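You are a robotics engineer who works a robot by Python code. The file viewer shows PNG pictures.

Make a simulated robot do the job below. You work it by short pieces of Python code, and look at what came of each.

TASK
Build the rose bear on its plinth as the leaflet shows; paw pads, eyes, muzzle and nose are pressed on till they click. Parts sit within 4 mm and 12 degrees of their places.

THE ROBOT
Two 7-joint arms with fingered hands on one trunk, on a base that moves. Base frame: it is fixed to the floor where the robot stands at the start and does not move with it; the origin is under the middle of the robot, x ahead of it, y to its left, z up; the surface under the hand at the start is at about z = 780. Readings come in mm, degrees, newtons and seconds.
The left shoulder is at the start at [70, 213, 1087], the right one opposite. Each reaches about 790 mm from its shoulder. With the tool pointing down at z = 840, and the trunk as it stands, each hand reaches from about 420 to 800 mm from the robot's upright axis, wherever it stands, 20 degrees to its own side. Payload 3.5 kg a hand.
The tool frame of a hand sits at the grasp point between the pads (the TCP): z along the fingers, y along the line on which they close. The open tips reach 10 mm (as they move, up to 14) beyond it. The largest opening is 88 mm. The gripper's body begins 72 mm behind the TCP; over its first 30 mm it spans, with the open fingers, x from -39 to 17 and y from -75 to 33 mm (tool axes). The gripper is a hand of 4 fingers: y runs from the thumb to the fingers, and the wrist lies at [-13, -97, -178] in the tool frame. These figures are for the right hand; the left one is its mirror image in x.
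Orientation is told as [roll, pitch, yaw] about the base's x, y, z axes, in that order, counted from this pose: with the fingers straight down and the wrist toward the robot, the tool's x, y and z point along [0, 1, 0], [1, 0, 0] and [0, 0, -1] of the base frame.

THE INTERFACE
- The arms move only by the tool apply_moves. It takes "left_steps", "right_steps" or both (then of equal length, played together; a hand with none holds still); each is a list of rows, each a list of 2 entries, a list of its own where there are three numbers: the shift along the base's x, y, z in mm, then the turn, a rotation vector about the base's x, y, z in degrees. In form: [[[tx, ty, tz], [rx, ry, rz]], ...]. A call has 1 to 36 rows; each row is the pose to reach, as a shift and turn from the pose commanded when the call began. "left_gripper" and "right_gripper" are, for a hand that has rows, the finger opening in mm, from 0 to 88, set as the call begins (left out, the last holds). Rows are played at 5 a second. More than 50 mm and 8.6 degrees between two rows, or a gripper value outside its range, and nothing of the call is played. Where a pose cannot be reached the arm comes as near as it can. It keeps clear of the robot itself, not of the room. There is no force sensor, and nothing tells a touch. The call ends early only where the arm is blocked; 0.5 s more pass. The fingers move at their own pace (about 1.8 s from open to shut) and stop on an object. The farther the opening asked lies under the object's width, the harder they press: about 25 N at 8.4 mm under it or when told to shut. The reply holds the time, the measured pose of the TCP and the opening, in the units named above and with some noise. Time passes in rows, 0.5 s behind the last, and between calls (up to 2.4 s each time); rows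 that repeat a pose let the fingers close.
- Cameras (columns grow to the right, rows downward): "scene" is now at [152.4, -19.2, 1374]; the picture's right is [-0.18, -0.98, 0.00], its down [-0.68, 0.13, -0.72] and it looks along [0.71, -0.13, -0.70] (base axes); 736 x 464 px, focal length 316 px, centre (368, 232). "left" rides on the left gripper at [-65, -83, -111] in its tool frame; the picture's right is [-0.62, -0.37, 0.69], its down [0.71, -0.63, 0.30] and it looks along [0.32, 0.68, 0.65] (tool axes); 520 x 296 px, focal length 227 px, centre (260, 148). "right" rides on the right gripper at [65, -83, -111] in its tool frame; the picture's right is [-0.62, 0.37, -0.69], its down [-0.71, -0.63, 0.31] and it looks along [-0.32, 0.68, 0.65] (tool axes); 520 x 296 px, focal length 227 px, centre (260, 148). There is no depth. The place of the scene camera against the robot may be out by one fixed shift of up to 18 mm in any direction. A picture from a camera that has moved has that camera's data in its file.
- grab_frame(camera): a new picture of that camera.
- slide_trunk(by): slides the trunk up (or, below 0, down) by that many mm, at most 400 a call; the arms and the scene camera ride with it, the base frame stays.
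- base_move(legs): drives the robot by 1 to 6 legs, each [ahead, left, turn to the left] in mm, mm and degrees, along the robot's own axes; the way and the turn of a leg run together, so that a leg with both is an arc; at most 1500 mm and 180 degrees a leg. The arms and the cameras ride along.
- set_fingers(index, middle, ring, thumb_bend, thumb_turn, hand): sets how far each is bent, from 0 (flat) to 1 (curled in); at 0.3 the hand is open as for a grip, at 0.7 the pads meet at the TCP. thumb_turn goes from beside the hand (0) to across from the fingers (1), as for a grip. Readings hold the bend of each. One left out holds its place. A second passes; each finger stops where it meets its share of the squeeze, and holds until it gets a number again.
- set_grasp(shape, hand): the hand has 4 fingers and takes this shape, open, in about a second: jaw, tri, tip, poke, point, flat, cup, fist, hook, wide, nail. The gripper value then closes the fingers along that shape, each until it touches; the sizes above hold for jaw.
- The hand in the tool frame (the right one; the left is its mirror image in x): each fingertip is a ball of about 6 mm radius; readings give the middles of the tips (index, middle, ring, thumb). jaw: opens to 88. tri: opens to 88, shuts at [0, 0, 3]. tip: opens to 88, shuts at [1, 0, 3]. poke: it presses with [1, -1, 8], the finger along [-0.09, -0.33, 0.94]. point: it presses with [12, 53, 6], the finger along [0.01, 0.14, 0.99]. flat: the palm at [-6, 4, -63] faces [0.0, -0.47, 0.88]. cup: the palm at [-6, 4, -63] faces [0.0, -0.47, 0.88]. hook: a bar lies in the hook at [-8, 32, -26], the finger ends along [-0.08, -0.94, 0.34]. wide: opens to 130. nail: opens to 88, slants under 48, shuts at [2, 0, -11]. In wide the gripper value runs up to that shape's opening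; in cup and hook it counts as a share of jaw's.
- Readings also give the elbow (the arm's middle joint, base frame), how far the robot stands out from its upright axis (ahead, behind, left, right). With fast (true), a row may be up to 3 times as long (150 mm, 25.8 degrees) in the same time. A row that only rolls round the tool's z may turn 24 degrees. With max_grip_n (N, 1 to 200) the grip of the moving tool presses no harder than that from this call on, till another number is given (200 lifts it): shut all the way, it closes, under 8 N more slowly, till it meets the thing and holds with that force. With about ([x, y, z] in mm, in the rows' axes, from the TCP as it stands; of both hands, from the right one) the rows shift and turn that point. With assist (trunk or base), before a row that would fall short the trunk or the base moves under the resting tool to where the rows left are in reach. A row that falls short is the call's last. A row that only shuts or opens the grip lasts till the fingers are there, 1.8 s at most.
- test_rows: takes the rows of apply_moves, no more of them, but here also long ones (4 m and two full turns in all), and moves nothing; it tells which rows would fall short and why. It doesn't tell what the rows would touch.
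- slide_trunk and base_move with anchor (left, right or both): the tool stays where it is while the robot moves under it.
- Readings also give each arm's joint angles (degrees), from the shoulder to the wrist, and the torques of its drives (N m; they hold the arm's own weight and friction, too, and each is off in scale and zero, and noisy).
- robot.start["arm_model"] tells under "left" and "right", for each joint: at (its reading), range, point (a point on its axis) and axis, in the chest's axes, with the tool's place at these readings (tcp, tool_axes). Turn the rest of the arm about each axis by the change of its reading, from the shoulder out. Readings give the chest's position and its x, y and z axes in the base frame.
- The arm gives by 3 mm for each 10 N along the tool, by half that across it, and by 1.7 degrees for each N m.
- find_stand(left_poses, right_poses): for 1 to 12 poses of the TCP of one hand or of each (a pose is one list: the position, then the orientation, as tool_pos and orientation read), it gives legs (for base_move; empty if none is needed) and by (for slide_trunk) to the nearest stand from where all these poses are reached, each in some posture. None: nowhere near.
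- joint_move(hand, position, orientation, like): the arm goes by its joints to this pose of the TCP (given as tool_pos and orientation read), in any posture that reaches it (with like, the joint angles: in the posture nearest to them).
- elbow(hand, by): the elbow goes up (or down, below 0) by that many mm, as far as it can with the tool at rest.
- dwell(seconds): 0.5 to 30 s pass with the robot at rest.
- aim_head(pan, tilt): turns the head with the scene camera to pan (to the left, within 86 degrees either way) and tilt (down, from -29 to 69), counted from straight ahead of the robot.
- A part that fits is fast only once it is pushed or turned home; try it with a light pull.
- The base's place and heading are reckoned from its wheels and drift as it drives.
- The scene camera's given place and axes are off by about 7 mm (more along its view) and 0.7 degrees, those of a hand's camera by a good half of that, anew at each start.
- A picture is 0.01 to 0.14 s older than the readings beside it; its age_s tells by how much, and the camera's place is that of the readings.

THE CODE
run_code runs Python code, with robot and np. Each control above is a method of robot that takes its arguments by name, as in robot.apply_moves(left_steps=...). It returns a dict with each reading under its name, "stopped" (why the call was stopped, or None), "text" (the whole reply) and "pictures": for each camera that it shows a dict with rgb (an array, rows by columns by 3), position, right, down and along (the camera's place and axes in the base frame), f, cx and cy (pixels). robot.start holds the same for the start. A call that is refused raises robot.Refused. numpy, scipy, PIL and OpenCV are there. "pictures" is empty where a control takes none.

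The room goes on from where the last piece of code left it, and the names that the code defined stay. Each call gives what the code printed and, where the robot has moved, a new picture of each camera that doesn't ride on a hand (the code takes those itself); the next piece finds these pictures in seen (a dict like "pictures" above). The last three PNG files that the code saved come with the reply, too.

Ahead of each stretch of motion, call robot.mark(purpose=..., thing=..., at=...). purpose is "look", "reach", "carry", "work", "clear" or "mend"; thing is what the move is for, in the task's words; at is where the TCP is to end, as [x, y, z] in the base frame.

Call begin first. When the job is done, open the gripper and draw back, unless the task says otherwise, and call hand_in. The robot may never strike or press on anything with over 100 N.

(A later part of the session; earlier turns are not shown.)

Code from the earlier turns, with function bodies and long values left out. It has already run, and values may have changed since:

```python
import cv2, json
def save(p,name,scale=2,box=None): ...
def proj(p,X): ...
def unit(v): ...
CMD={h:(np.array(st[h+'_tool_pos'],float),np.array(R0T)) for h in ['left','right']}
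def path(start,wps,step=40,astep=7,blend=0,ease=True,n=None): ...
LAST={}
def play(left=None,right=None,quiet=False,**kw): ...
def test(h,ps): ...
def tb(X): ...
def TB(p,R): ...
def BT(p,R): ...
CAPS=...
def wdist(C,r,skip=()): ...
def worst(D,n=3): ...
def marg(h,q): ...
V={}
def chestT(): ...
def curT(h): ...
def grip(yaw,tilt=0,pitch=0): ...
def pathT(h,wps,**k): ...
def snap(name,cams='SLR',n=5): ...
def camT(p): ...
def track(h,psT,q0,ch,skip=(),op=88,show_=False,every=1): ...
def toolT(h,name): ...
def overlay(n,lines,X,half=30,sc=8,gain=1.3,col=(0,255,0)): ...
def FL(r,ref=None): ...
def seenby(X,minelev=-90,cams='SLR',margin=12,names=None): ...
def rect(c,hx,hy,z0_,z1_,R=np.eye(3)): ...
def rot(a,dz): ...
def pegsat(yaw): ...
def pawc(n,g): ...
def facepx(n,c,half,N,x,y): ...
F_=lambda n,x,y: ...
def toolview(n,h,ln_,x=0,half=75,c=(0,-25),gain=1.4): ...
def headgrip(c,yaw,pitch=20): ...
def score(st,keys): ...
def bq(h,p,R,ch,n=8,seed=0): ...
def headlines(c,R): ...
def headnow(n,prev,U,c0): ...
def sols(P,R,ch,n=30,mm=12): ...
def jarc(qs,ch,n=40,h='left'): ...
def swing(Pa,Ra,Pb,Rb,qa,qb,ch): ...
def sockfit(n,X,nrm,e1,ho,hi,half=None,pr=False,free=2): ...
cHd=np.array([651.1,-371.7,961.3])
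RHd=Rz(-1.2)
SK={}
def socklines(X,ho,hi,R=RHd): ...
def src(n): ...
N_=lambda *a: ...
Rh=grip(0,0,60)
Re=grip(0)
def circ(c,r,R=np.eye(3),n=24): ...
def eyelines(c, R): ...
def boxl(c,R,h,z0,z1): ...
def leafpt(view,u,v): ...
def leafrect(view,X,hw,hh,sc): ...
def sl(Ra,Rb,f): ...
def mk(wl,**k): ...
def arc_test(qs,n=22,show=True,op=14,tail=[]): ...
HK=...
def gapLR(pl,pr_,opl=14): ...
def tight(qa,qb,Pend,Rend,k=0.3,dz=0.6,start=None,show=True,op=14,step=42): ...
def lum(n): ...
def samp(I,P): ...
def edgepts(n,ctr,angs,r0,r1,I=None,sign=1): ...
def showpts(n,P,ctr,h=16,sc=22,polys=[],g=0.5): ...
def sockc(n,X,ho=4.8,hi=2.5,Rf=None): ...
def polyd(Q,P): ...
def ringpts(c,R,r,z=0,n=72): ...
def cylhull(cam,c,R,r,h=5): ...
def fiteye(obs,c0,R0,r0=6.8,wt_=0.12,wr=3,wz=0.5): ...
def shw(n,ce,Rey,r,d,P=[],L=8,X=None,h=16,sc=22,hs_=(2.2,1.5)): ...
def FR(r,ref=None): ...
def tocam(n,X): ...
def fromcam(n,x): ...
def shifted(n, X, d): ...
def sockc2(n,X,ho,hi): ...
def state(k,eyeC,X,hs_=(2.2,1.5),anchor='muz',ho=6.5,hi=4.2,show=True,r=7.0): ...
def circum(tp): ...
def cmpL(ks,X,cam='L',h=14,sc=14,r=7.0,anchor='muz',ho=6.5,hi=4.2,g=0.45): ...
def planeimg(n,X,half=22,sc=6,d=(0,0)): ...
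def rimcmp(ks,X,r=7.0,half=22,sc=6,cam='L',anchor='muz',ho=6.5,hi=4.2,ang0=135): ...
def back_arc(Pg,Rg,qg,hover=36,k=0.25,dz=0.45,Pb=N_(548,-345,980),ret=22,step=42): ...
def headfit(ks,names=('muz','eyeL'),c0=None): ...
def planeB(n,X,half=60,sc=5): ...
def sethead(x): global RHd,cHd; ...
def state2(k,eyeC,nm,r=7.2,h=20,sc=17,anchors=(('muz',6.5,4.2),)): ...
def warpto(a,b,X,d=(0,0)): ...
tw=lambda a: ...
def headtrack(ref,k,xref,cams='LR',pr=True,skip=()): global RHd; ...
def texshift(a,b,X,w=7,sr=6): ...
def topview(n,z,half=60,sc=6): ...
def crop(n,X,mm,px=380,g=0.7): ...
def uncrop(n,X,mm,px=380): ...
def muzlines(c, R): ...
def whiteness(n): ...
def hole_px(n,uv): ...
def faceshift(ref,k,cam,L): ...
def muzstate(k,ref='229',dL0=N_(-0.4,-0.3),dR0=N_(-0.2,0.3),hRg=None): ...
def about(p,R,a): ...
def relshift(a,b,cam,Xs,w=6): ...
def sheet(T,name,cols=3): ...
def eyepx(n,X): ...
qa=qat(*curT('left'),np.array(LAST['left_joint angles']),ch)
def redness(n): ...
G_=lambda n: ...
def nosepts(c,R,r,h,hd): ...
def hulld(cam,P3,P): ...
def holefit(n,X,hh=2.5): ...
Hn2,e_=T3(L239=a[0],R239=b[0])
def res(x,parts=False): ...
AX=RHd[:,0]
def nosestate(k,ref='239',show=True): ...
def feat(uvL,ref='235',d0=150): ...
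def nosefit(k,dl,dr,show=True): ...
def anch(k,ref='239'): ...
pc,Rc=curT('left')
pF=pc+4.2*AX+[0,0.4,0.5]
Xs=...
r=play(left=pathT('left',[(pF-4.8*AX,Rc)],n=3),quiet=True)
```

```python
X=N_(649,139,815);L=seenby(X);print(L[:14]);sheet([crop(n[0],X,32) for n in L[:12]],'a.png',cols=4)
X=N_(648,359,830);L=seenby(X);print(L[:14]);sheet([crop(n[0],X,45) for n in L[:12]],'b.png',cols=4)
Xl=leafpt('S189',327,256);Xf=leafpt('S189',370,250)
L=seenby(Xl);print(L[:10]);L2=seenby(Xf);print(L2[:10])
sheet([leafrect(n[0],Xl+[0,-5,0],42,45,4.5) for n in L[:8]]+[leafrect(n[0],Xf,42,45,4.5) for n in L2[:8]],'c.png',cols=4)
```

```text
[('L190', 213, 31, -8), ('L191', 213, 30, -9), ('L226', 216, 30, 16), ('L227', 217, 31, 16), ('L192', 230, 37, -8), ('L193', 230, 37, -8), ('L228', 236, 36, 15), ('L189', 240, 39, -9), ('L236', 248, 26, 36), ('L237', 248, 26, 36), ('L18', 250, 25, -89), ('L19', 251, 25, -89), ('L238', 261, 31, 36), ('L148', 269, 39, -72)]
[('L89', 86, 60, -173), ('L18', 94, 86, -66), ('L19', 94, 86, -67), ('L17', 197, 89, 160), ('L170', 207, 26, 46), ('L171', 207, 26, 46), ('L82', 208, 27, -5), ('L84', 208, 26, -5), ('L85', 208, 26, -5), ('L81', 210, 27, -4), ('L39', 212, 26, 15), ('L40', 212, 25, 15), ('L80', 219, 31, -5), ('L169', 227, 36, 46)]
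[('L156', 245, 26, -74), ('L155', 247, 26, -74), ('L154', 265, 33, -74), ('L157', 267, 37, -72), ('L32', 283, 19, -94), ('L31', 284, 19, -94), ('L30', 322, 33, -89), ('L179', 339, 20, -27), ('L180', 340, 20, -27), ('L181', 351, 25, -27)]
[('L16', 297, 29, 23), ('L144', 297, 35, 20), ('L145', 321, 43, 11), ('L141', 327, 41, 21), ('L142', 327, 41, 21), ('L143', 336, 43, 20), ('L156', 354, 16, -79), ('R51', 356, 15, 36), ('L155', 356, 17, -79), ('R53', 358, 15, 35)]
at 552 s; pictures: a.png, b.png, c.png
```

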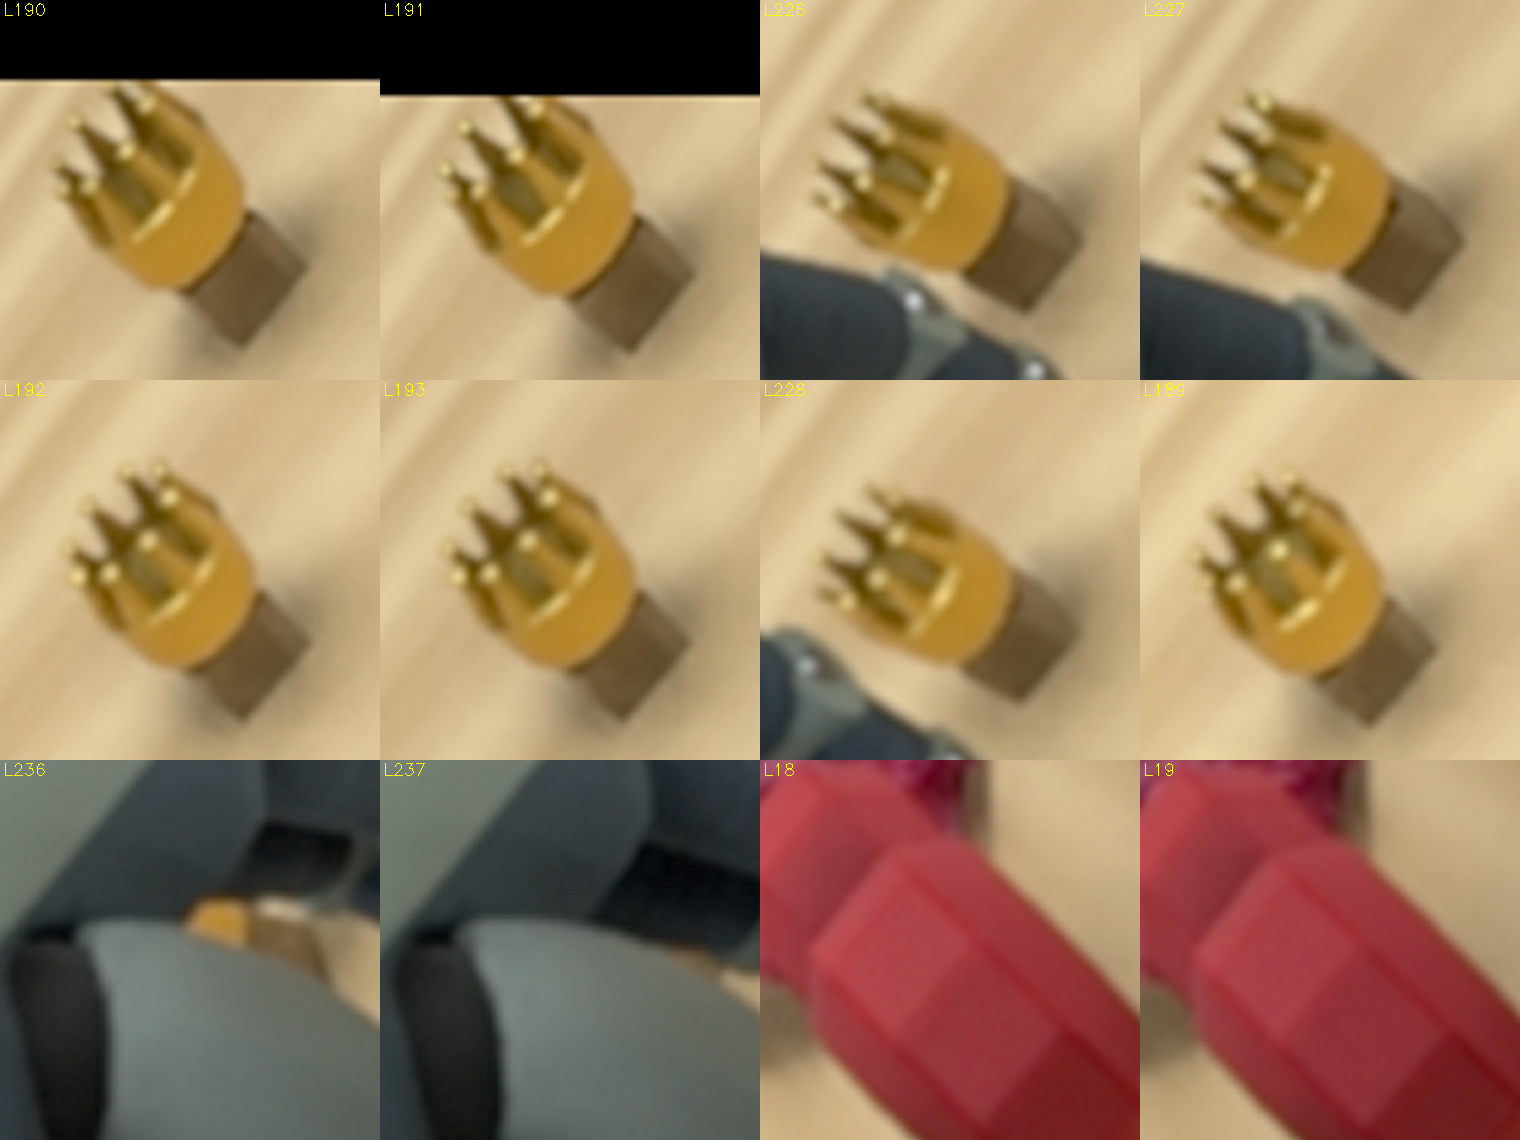

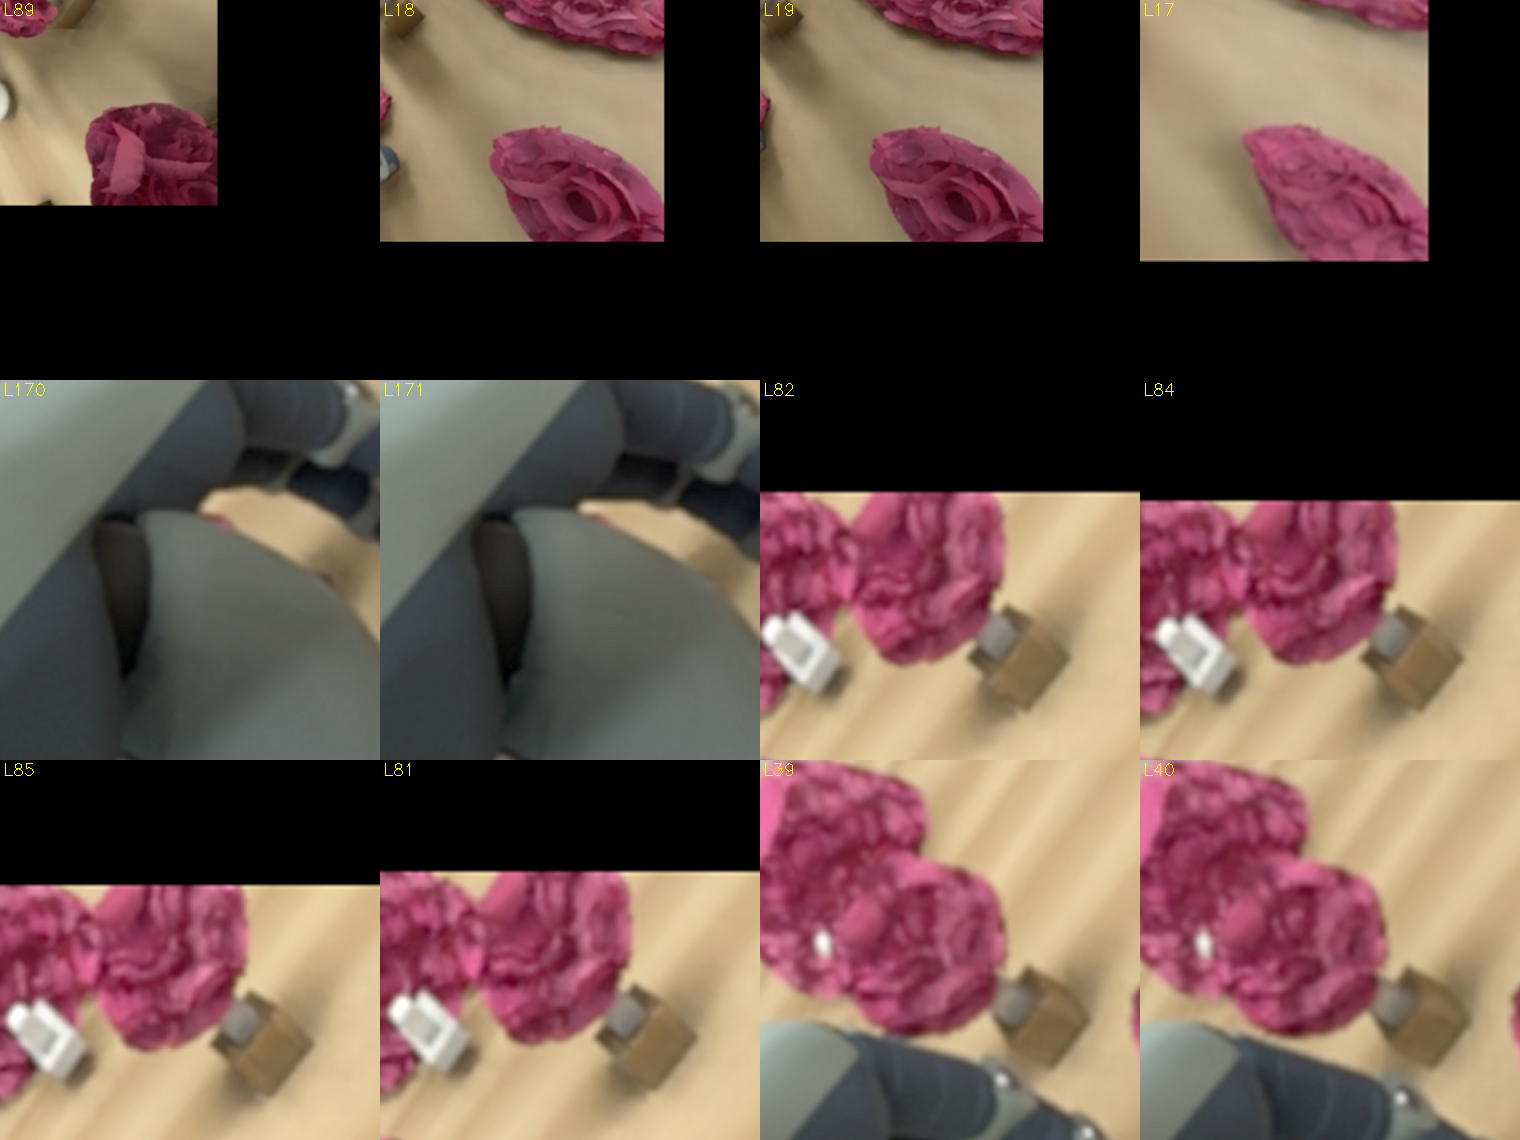

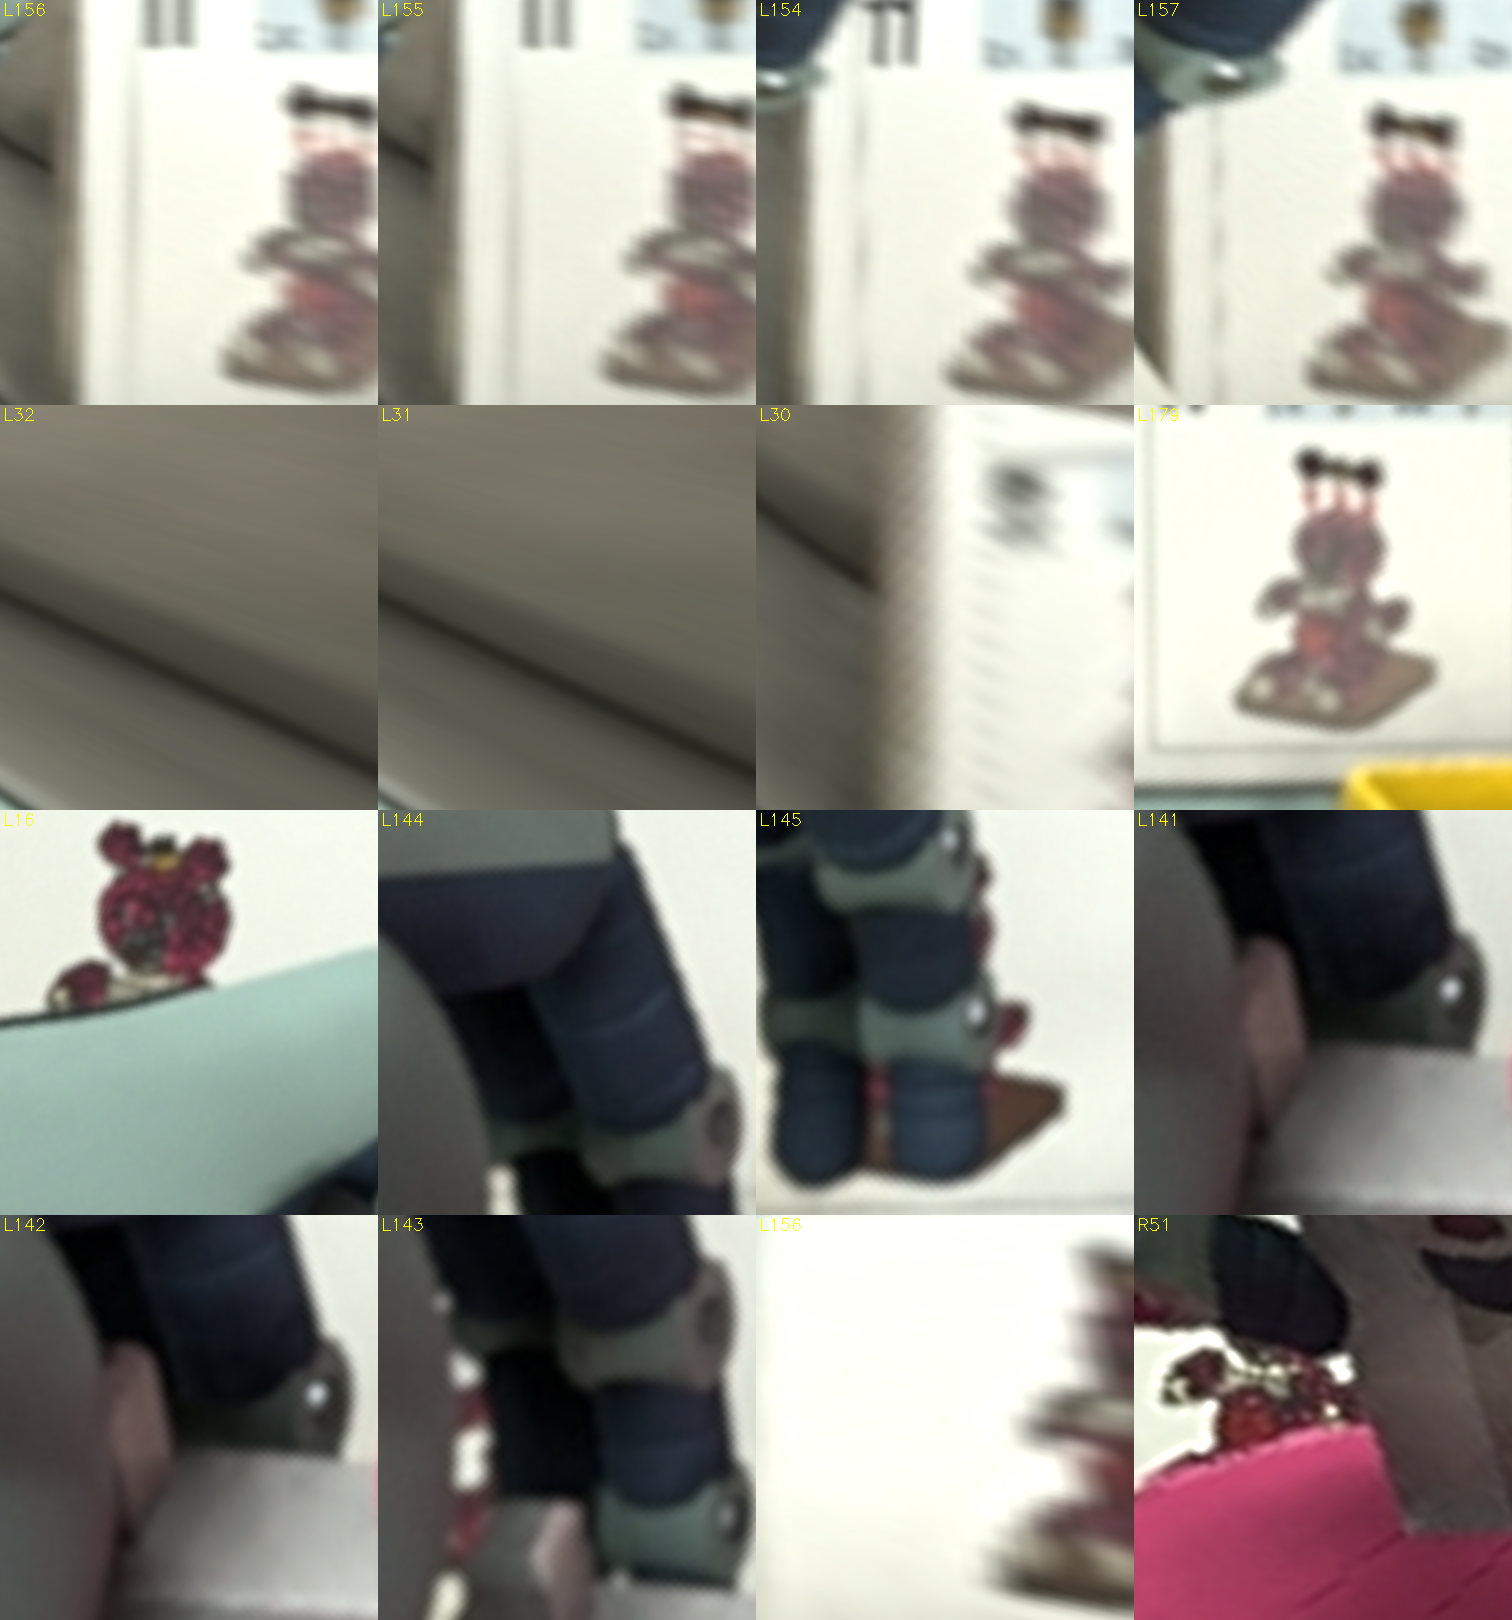

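```python
cC_=N_(649,139,0)
lines=circ(cC_+[0,0,807],11.5)+circ(cC_+[0,0,817],12)+circ(cC_+[0,0,829],9.5)+rect(cC_,6.5,6.5,789.5,807)
X=N_(649,139,812)
T=[]
for n in ['L191','L193','L189','L226','L228','L148','L146','L17','S6','S2','R1','L0']:
    cam=camT(V[n]);h=cam['f']*30/((X-cam['position'])@cam['along']);T.append(cv2.resize(overlay(n,lines,X,half=h,sc=200/h,gain=1.2),(400,400)))
sheet(T,'a.png',cols=4)
def ell(c,a,R=np.eye(3)):
    t=np.linspace(0,2*np.pi,25);L=[]
    for i,j in((1,2),(0,2),(0,1)):
        P=np.zeros((25,3));P[:,i]=a[i]*np.cos(t);P[:,j]=a[j]*np.sin(t);P=np.array(c)+P@R.T;L+=list(zip(P[:-1],P[1:]))
    return L
T=[]
for cE in (N_(648,359,0),N_(647,438,0)):
    X=cE+[0,0,826];lines=ell(cE+[0,0,837],(11,19,19))+rect(cE,7,7,789.5,810)+rect(cE,3.3,3.3,810,819)
    L=[n for n in seenby(X,margin=30) if n[2]<50 and n[0] not in('L170','L171','L169','L84','L85','L81','L40')];print(L[:12])
    for n in L[:8]:
        n=n[0];cam=camT(V[n]);h=cam['f']*42/((X-cam['position'])@cam['along']);T.append(cv2.resize(overlay(n,lines,X,half=h,sc=200/h,gain=1.3),(400,400)))
sheet(T,'b.png',cols=4)
```

```text
[('L39', 214, 26, 15), ('L80', 221, 32, -5), ('L88', 231, 37, -5), ('L83', 233, 37, -6), ('L86', 233, 37, -5), ('L87', 233, 37, -5), ('L41', 238, 36, 15), ('L212', 242, 23, 35), ('L213', 244, 23, 35), ('L38', 255, 38, 14), ('L214', 257, 28, 35), ('L191', 279, 20, 46)]
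[('L91', 94, 32, 109), ('L90', 95, 32, 111), ('L89', 117, 42, 120), ('L92', 125, 47, 107), ('L95', 129, 47, 67), ('L96', 130, 47, 67), ('L94', 136, 47, 64), ('L82', 217, 27, 18), ('L133', 223, 24, 144), ('L134', 223, 24, 144), ('L80', 228, 31, 18), ('L135', 234, 30, 145)]
at 552 s; pictures: a.png, b.png
```

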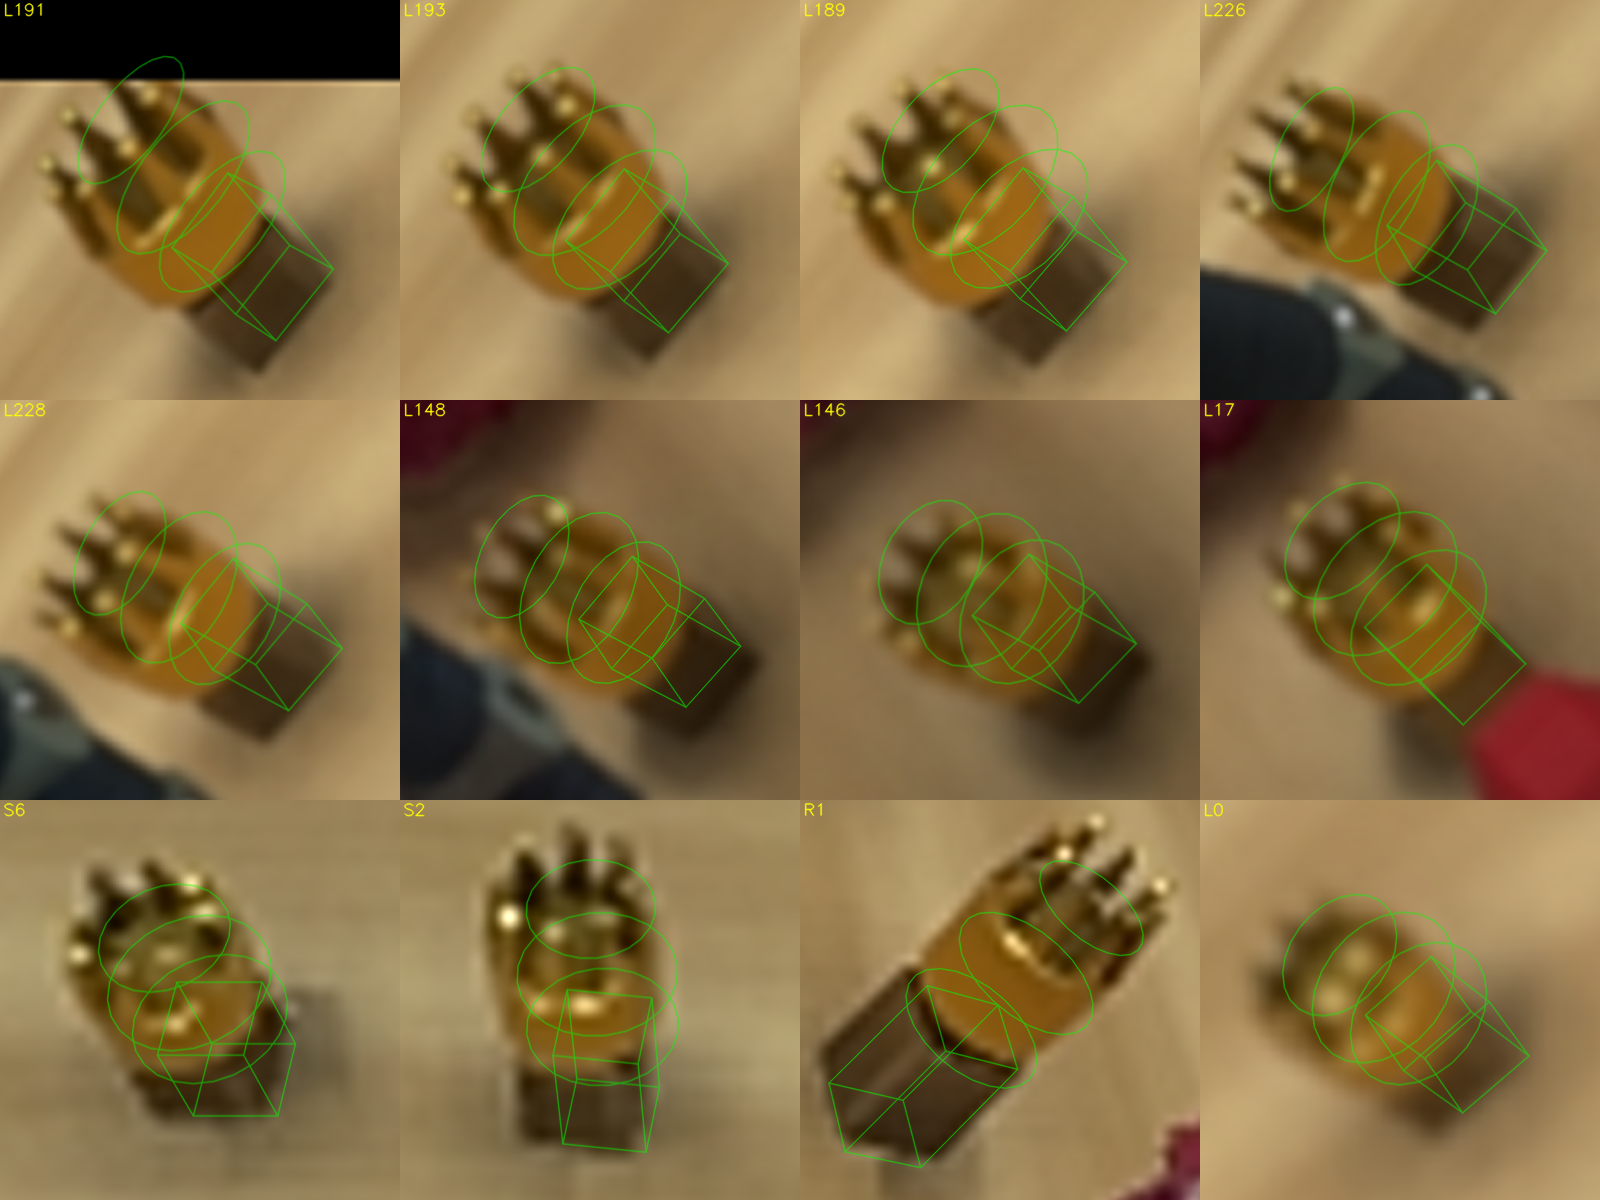

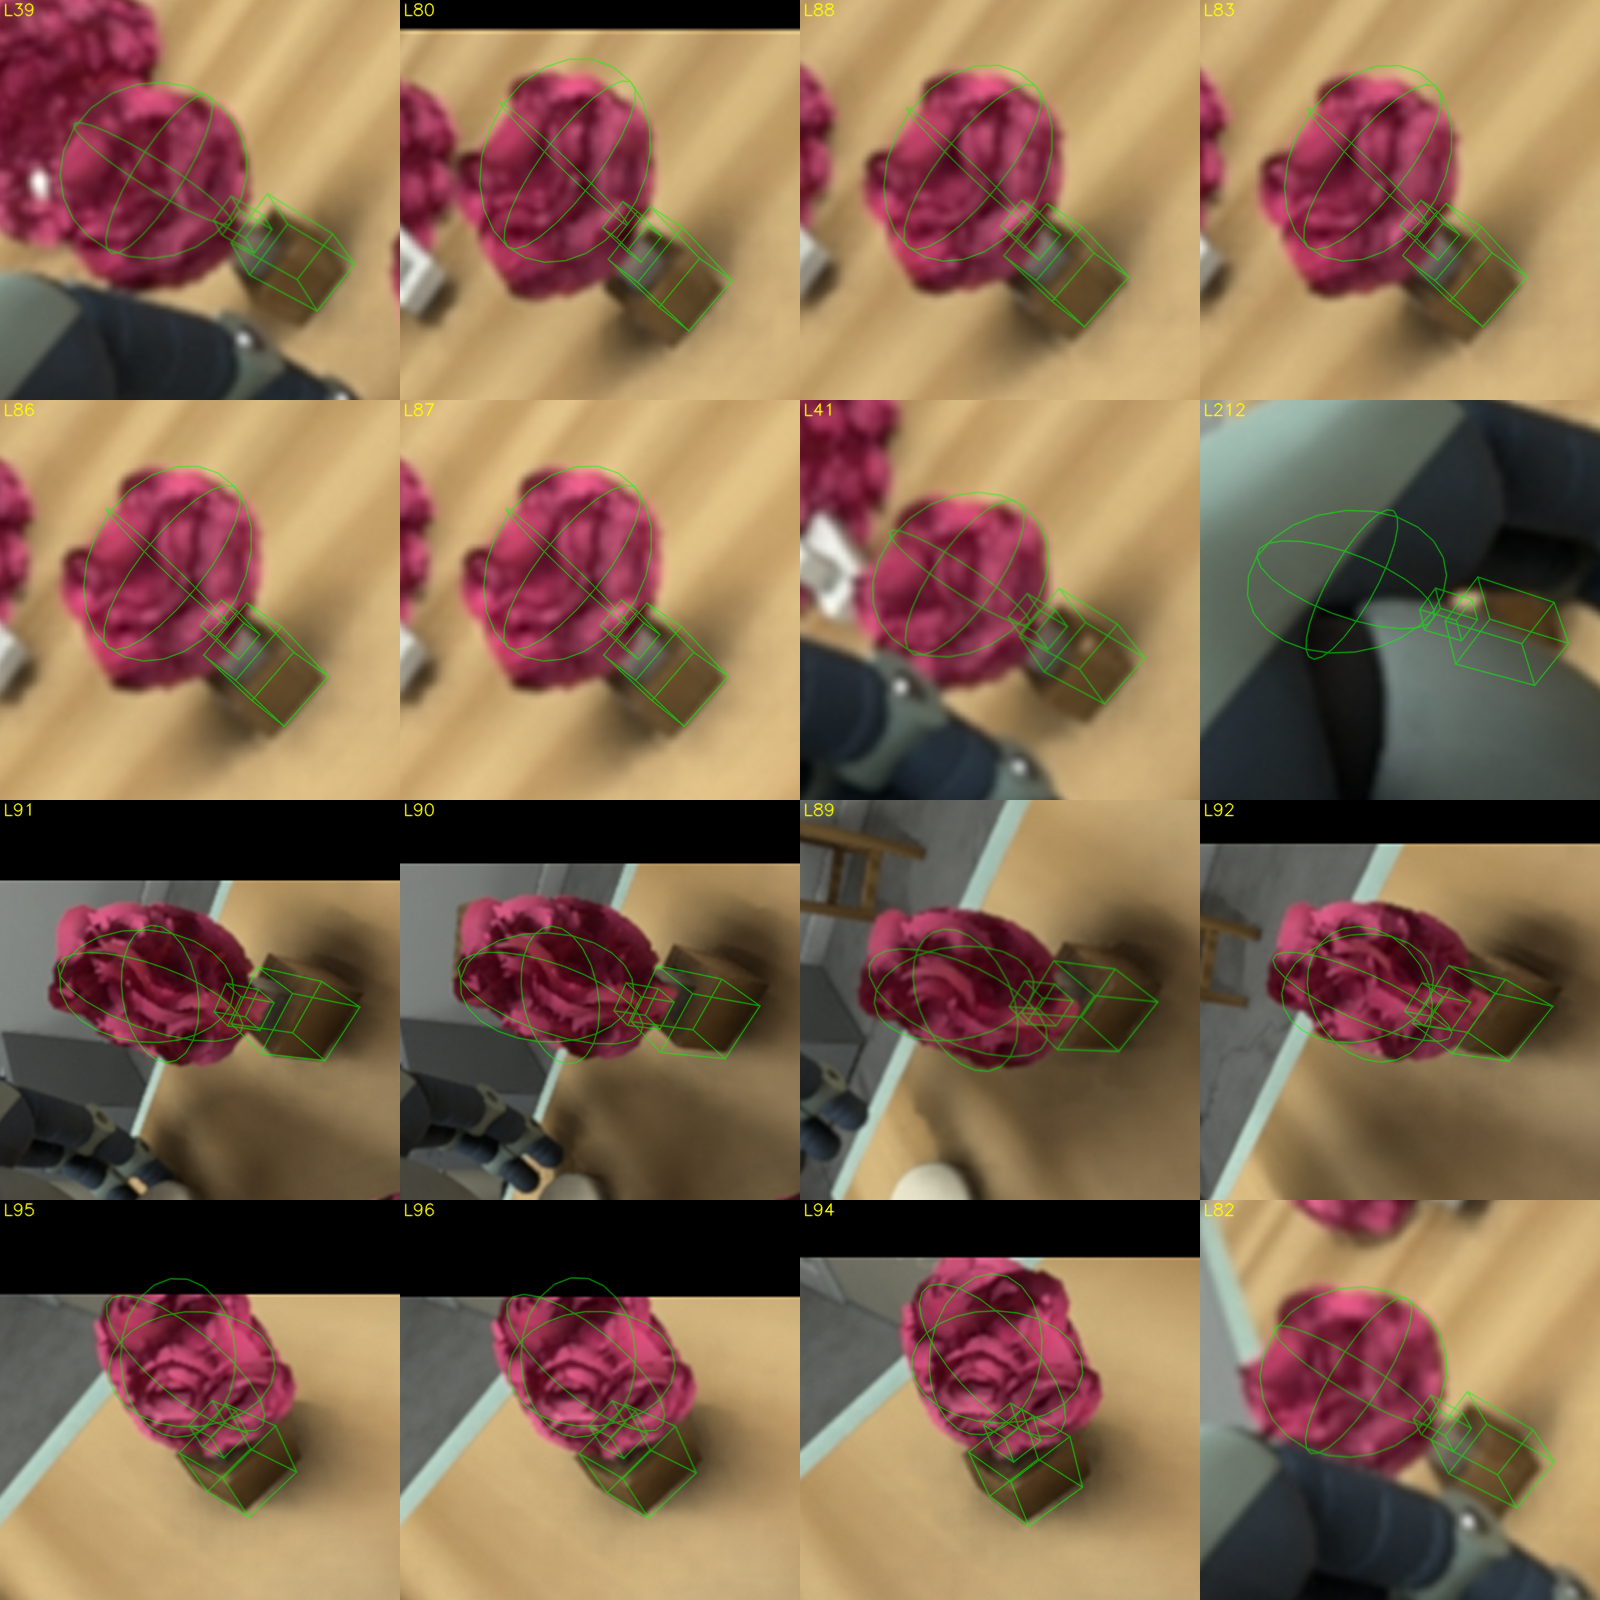

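```python
ch=chestT()
def bestm(P,R,n=14):
    S=sols(N_(*P),R,ch,n=n,mm=0)
    if not S: return -1,None
    m=[marg('left',q) for q in S];k=int(np.argmax(m));return round(m[k]),S[k].round()
for yaw,tilt,pitch in [(0,0,0),(-15,0,0),(-30,0,0),(0,10,0),(-20,10,0),(0,0,10),(0,0,20),(0,15,10)]:
    R=grip(yaw,tilt,pitch)
    print((yaw,tilt,pitch),[bestm(P,R)[0] for P in[(650,143,817),(646,361,838),(645,440,838),(652,-372,1019),(652,-372,1050),(652,-413,1024),(652,-413,1055),(652,-331,1024)]])
print(bestm((652,-372,1030),grip(0)),bestm((652,-372,1030),grip(-20,10,0)))
```

```text
(0, 0, 0) [43, 45, 28, 21, 19, 13, 12, 27]
(-15, 0, 0) [45, 50, -1, 22, 21, 14, 14, 34]
(-30, 0, 0) [48, 40, -1, 28, 30, 20, 22, 36]
(0, 10, 0) [46, 50, -1, 29, 28, 15, 22, 33]
(-20, 10, 0) [48, 27, -1, 33, 33, 25, 26, 37]
(0, 0, 10) [39, 46, 37, 10, 10, 14, 10, 16]
(0, 0, 20) [37, 44, 39, 9, 8, 13, 11, 9]
(0, 15, 10) [45, 44, -1, 21, 31, 25, 24, 30]
(21, array([125.,  -2.,  38.,  74.,  58., -12.,  13.])) (33, array([131.,  10.,  31.,  89.,  31.,  -4.,   4.]))
at 552 s; pictures: none, as the robot has not moved
```

```python
def camR(P,R):
    return dict(position=P+R@N_(65,-83,-111),right=R@unit([-0.62,0.37,-0.69]),down=R@unit([-0.71,-0.63,0.31]),along=R@unit([-0.32,0.68,0.65]),f=227,cx=260,cy=148)
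TG=np.array([(652,-372,1009),(652,-372,1065),(652,-331,995),(652,-413,995),(652,-413,1065),(652,-331,1065),(600,-372,945)],float)
res_=[]
for u in range(480,620,15):
  for v in range(-560,-440,15):
    for z in range(1000,1130,15):
      for yaw in(-10,0,10,20,30):
        for pitch in(40,50,60,70):
            P=N_(u,v,z);R=grip(yaw,0,pitch);cm=camR(P,R);uv=proj(cm,TG)
            if (uv[:,0]<25).any() or (uv[:,1]<15).any() or (uv[:,1]>280).any() or (uv[:,0]>245).any(): continue
            d=TG[0]-cm['position'];el=np.degrees(np.arcsin(-d[2]/np.linalg.norm(d)))
            if not 12<el<24: continue
            C=P+HK[:,:3]@R.T;g1=(np.linalg.norm(C-[652,-385,985],axis=1)-HK[:,3]).min()-70
            if g1<35: continue
            g2=min(gapLR((N_(*p),grip(0)),(P,R),50) for p in[(652,-372,1019),(652,-413,1024),(652,-413,1070)])
            if g2<50: continue
            res_.append((np.linalg.norm(d),u,v,z,yaw,pitch,round(el),round(np.degrees(np.arctan2(d[1],d[0]))),round(g1),round(g2)))
res_.sort();print(len(res_))
for x in res_[:25]: print(np.round(x))
```

```text
56
[ 349.  480. -530. 1075.   10.   50.   12.   20.  169.   50.]
[ 353.  480. -545. 1060.   10.   40.   14.   23.  165.   55.]
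[ 354.  480. -545. 1075.   10.   50.   12.   23.  177.   59.]
[ 356.  480. -545. 1075.   10.   40.   16.   23.  172.   51.]
[ 361.  495. -560. 1060.   20.   40.   13.   29.  166.   55.]
[ 362.  480. -560. 1075.   10.   40.   16.   25.  180.   61.]
[ 365.  495. -560. 1075.   20.   40.   16.   29.  173.   51.]
[ 366.  480. -545. 1105.   10.   40.   20.   23.  188.   51.]
[ 366.  495. -560. 1090.   20.   50.   14.   29.  185.   58.]
[ 367.  480. -560. 1090.   10.   40.   18.   25.  189.   59.]
[ 367.  480. -545. 1060.   20.   40.   13.   26.  165.   54.]
[ 368.  480. -515. 1105.   30.   60.   13.   26.  179.   51.]
[ 369.  495. -545. 1105.   30.   60.   12.   31.  188.   59.]
[ 370.  480. -530. 1105.   20.   50.   16.   24.  184.   52.]
[ 371.  480. -545. 1075.   20.   40.   15.   26.  172.   50.]
[ 371.  510. -560. 1105.   30.   50.   16.   34.  184.   51.]
[ 371.  480. -545. 1120.   10.   40.   23.   23.  197.   51.]
[ 371.  480. -560. 1105.   10.   40.   20.   25.  197.   61.]
[ 372.  480. -545. 1090.   20.   50.   14.   26.  185.   58.]
[ 374.  480. -560. 1060.   20.   40.   13.   28.  175.   64.]
[ 374.  495. -560. 1105.   20.   40.   20.   29.  188.   51.]
[ 374.  480. -530. 1120.   20.   50.   19.   24.  193.   50.]
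[ 374.  480. -530. 1105.   30.   60.   12.   28.  187.   59.]
[ 375.  495. -560. 1060.   30.   40.   13.   33.  164.   54.]
[ 376.  480. -545. 1105.   20.   50.   16.   26.  193.   60.]
at 552 s; pictures: none, as the robot has not moved
```

```python
res_=[]
for u in range(500,640,15):
  for v in range(-560,-440,15):
    for z in range(960,1080,15):
      for yaw in(-10,0,10,20,30,40):
        for pitch in(40,50,60,70,80):
            P=N_(u,v,z);R=grip(yaw,0,pitch);cm=camR(P,R);uv=proj(cm,TG)
            if (uv[:,0]<25).any() or (uv[:,1]<12).any() or (uv[:,1]>280).any() or (uv[:,0]>250).any(): continue
            d=TG[0]-cm['position'];el=np.degrees(np.arcsin(-d[2]/np.linalg.norm(d)))
            if not 2<el<15: continue
            C=P+HK[:,:3]@R.T;g1=(np.linalg.norm(C-[652,-385,985],axis=1)-HK[:,3]).min()-70
            if g1<35: continue
            g2=min(gapLR((N_(*p),grip(0)),(P,R),50) for p in[(652,-372,1019),(652,-413,1024),(652,-413,1070)])
            if g2<42: continue
            res_.append((np.linalg.norm(d),u,v,z,yaw,pitch,round(el),round(np.degrees(np.arctan2(d[1],d[0]))),round(g1),round(g2)))
res_.sort();print(len(res_))
for x in res_[:25]: print(np.round(x))
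```

```text
316
[ 246.  635. -515. 1020.   40.   40.   10.   48.   54.   42.]
[ 246.  635. -515. 1020.   40.   50.    4.   48.   60.   47.]
[ 254.  620. -515. 1005.   40.   40.    6.   45.   50.   45.]
[ 257.  620. -515. 1020.   40.   50.    4.   45.   62.   43.]
[ 258.  635. -530. 1020.   40.   50.    4.   50.   72.   52.]
[ 263.  590. -515. 1005.   30.   40.    6.   36.   59.   43.]
[ 263.  605. -530. 1020.   30.   50.    4.   41.   78.   44.]
[ 265.  620. -530. 1005.   40.   40.    6.   48.   61.   57.]
[ 267.  620. -530. 1020.   40.   40.    9.   48.   70.   44.]
[ 267.  620. -530. 1020.   40.   50.    4.   48.   75.   48.]
[ 271.  635. -545. 1035.   40.   40.   12.   52.   86.   45.]
[ 275.  605. -530. 1005.   40.   40.    6.   45.   67.   55.]
[ 278.  500. -455. 1020.  -10.   50.    4.   -1.   92.   47.]
[ 278.  605. -530. 1020.   40.   50.    4.   45.   79.   43.]
[ 278.  620. -545. 1020.   40.   40.    9.   50.   81.   51.]
[ 279.  620. -545. 1020.   40.   50.    4.   50.   88.   53.]
[ 280.  515. -485. 1020.    0.   50.    4.   10.   94.   43.]
[ 284.  575. -530. 1005.   30.   40.    6.   37.   77.   46.]
[ 284.  590. -545. 1020.   30.   50.    4.   41.   95.   45.]
[ 286.  605. -545. 1005.   40.   40.    6.   48.   79.   62.]
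[ 288.  605. -545. 1020.   40.   40.    9.   48.   86.   49.]
[ 289.  605. -545. 1020.   40.   50.    4.   47.   92.   48.]
[ 289.  530. -515. 1020.   10.   50.    4.   21.  102.   42.]
[ 290.  620. -560. 1020.   40.   50.    4.   52.  100.   60.]
[ 291.  500. -455. 1020.    0.   40.    8.    4.   87.   45.]
at 552 s; pictures: none, as the robot has not moved
```

```python
CAPS['nose']=(Hn2-[4,0,0],Hn2-[3,0,0],10);CAPS['crown']=(N_(649.5,143.5,790),N_(649.5,143.5,822),12);CAPS['front']=(N_(549,60,795),N_(549,300,795),9)
CAPS['ear1']=(N_(645,440,800),N_(645,440,836),20);CAPS['ear2']=(N_(646.5,361.5,800),N_(646.5,361.5,836),20)
Gc=N_(650.8,143.5,817)
ps,qa=back_arc(Gc,Re,qa,hover=48,Pb=N_(535,-318,958),ret=26,k=0.2,dz=0.2)
t=test('left',ps);print(len(ps),t.split('\n')[0])
q,m=track('left',[BT(*p) for p in ps],LAST['left_joint angles'],chestT(),op=42,show_=True,every=2);print(m)
PW=N_(500,-460,1018);RW=grip(-10,0,50)
p1=path(curT('right'),[(N_(551,-409,835),Rh)],n=5)
p2=path(p1[-1],[(N_(520,-435,885),grip(-3,0,58)),(PW,RW)],blend=1.5,n=14)
psR=[TB(*q) for q in p1+[p1[-1]]*0+p2]
print(test('right',psR).split('\n')[0])
def hkd(P,R): 
    D=wdist(P+HK[:,:3]@R.T,HK[:,3]);return worst(D,2)
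L_=[BT(*p) for p in ps[3:]];R_=[BT(*p) for p in psR]+[BT(*psR[-1])]*10
for i,(a,b) in enumerate(zip(L_,R_)):
    if i<16: print(i,b[0].round(),round(gapLR(a,b,42)),hkd(*b))
```

```text
28 every row is in reach
0 [ 577. -370.  946.] [ 106.    1.   25.  111.    2.   89. -110.] 0.0 [('nose', 12), ('muzzle', 13)] [('padL', 141)] 173
2 [ 559. -369.  946.] [ 104.    2.   29.  113.    5.   92. -110.] 0.0 [('nose', 24), ('collar', 25)] [('padL', 152)] 165
4 [ 550. -319.  956.] [ 105.    3.   25.  122.    6.  103. -108.] 0.0 [('nose', 30), ('muzzle', 36)] [('table', 164)] 139
6 [ 599. -265.  958.] [ 111.   10.   19.  124.    4.   97. -100.] 0.0 [('head', 33), ('eyeL', 34)] [('table', 164)] 174
8 [ 648. -204.  960.] [118.  17.  10. 125.   2.  87. -91.] 0.0 [('head', 54), ('armL', 58)] [('armL', 176)] 205
10 [ 684. -135.  958.] [124.  21.  -1. 124.  -1.  76. -81.] 0.0 [('armL', 105), ('head', 111)] [('table', 198)] 211
12 [704. -67. 953.] [131.  40.  -5. 123. -13.  65. -94.] 0.0 [('leaflet', 131), ('tray', 134)] [('table', 213)] 240
14 [711.  -7. 942.] [138.  41. -14. 121.  -7.  55. -76.] 0.0 [('leaflet', 133), ('table', 142)] [('front', 213)] 240
16 [706.  44. 927.] [134.  29. -30. 118. -16.  47. -52.] 0.0 [('crown', 115), ('table', 127)] [('front', 210)] 224
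18 [694.  86. 909.] [134.  32. -37. 115. -21.  38. -42.] 0.0 [('crown', 76), ('table', 109)] [('crown', 202)] 230
20 [675. 118. 888.] [132.  35. -43. 111. -25.  30. -33.] 0.0 [('crown', 46), ('table', 90)] [('crown', 191)] 236
22 [655. 140. 869.] [130.  38. -47. 108. -30.  23. -24.] 0.0 [('crown', 30), ('table', 73)] [('crown', 182)] 242
24 [651. 144. 855.] [128.  41. -46. 106. -30.  22. -23.] 0.0 [('crown', 21), ('table', 58)] [('crown', 172)] 246
26 [651. 144. 823.] [126.  47. -39. 103. -26.  23. -26.] 0.0 [('crown', 6), ('table', 26)] [('crown', 143)] 254
27 [651. 144. 817.] [124.  48. -37. 102. -25.  23. -26.] 0.0 [('crown', 6), ('table', 20)] [('crown', 138)] 255
[ -0.  12.   6. 138. 139.]
every row is in reach
0 [ 553. -408.  807.] 50 [('legR', -14), ('padR', 3)]
1 [ 552. -408.  816.] 57 [('legR', -5), ('heart', 5)]
2 [ 552. -409.  825.] 65 [('legR', 3), ('heart', 6)]
3 [ 551. -409.  832.] 71 [('heart', 8), ('legR', 11)]
4 [ 551. -409.  835.] 95 [('heart', 10), ('legR', 14)]
5 [ 548. -412.  842.] 129 [('heart', 14), ('legR', 21)]
6 [ 542. -417.  856.] 168 [('heart', 23), ('armR', 27)]
7 [ 536. -422.  869.] 209 [('armR', 32), ('heart', 35)]
8 [ 530. -427.  883.] 247 [('armR', 39), ('heart', 47)]
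9 [ 526. -432.  896.] 284 [('armR', 49), ('nose', 56)]
10 [ 521. -436.  911.] 310 [('armR', 60), ('nose', 62)]
11 [ 517. -440.  925.] 329 [('nose', 71), ('armR', 72)]
12 [ 514. -444.  940.] 346 [('nose', 80), ('eyeR', 82)]
13 [ 511. -447.  955.] 362 [('eyeR', 88), ('nose', 91)]
14 [ 508. -450.  970.] 378 [('eyeR', 95), ('head', 99)]
15 [ 505. -454.  985.] 392 [('eyeR', 103), ('head', 107)]
at 552 s; pictures: scene
```

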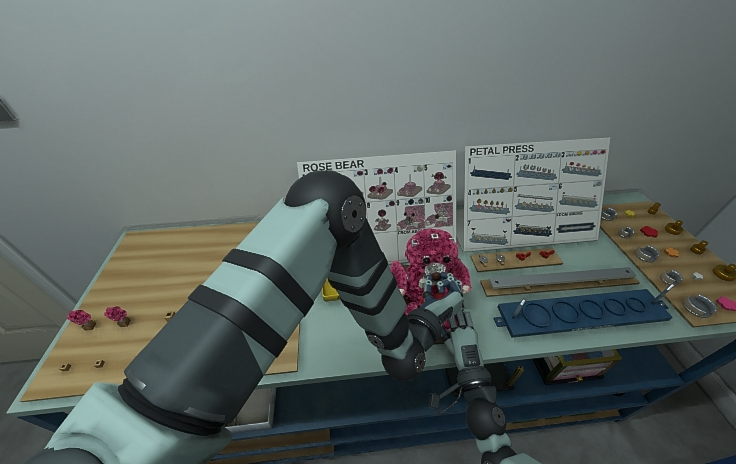

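```python
robot.mark(purpose='clear',thing='nose',at=tb(BT(*ps[2])[0]).round().tolist())
r=play(left=[CMD['left']]+ps[:3],quiet=True,left_gripper=26)
snap('246','LR',7)
p1=path(curT('right'),[(N_(554.5,-408,832),Rh)],n=5,ease=False)
p2=path(p1[-1],[(N_(520,-435,885),grip(-3,0,58)),(PW,RW)],blend=1.5,n=14)
psR=[TB(*q) for q in p1+p2]
robot.mark(purpose='reach',thing='crown',at=tb(Gc).round().tolist())
r=play(left=ps[3:],right=psR,left_gripper=42)
snap('247','SLR',9)
pt,Rt=toolT('left','L247');print(pt,r['left_fingertips'])
c0=N_(pt[0]-1.3,pt[1],pt[2]-10)
def crownlines(c,R): return circ(c,11,R)+circ(c-11*R[:,2],12.5,R)+circ(c-26*R[:,2],10.5,R)
lines=crownlines(c0,Re)+rect(c0*[1,1,0],8,8,c0[2]-17.5,c0[2])
sheet([overlay('L247',lines,c0+[0,0,8],half=50,sc=9,gain=1.6)],'a.png',cols=1)
save(V['R247'],'b.png',scale=2);save(V['L246'],'c.png',scale=2)
```

```text
left pos [661.5  65.8 816.5] rpy [0.0, 0.0, -6.7] err [ 0.59  0.05 -0.5 ] [0.  0.  0.1] open 39.5 
  q [141.8, 62.3, -34.3, 103.4, -10.1, 21.0, -40.2] elb [462.8, 120.7, 1267.6] tq [6.24, -10.27, 1.02, -1.33, -0.63, 0.34, 0.06]
right pos [ 441.  -515.9 1016.3] rpy [0.1, -50.3, -16.5] err [ 1.31 -0.26 -1.7 ] [-0.02 -0.31  0.38] open 39.6 
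  q [66.1, 40.8, 77.1, 122.1, -51.2, 48.8, -135.4] elb [28.8, -639.4, 1083.6] tq [9.29, 0.9, 5.57, 3.28, -0.91, -0.45, 0.04]
  t 560.0 chest [41.2, -158.2, 1188.4] base [39.6, -160.2, -37.8]
[651.53 142.12 816.82] [[-8.2, 26.6, 2.8], [8.4, 26.9, 4.1], [21.0, -6.2, -46.6], [0.9, -28.0, 2.4]]
at 560 s; pictures: scene, a.png, b.png, c.png
```

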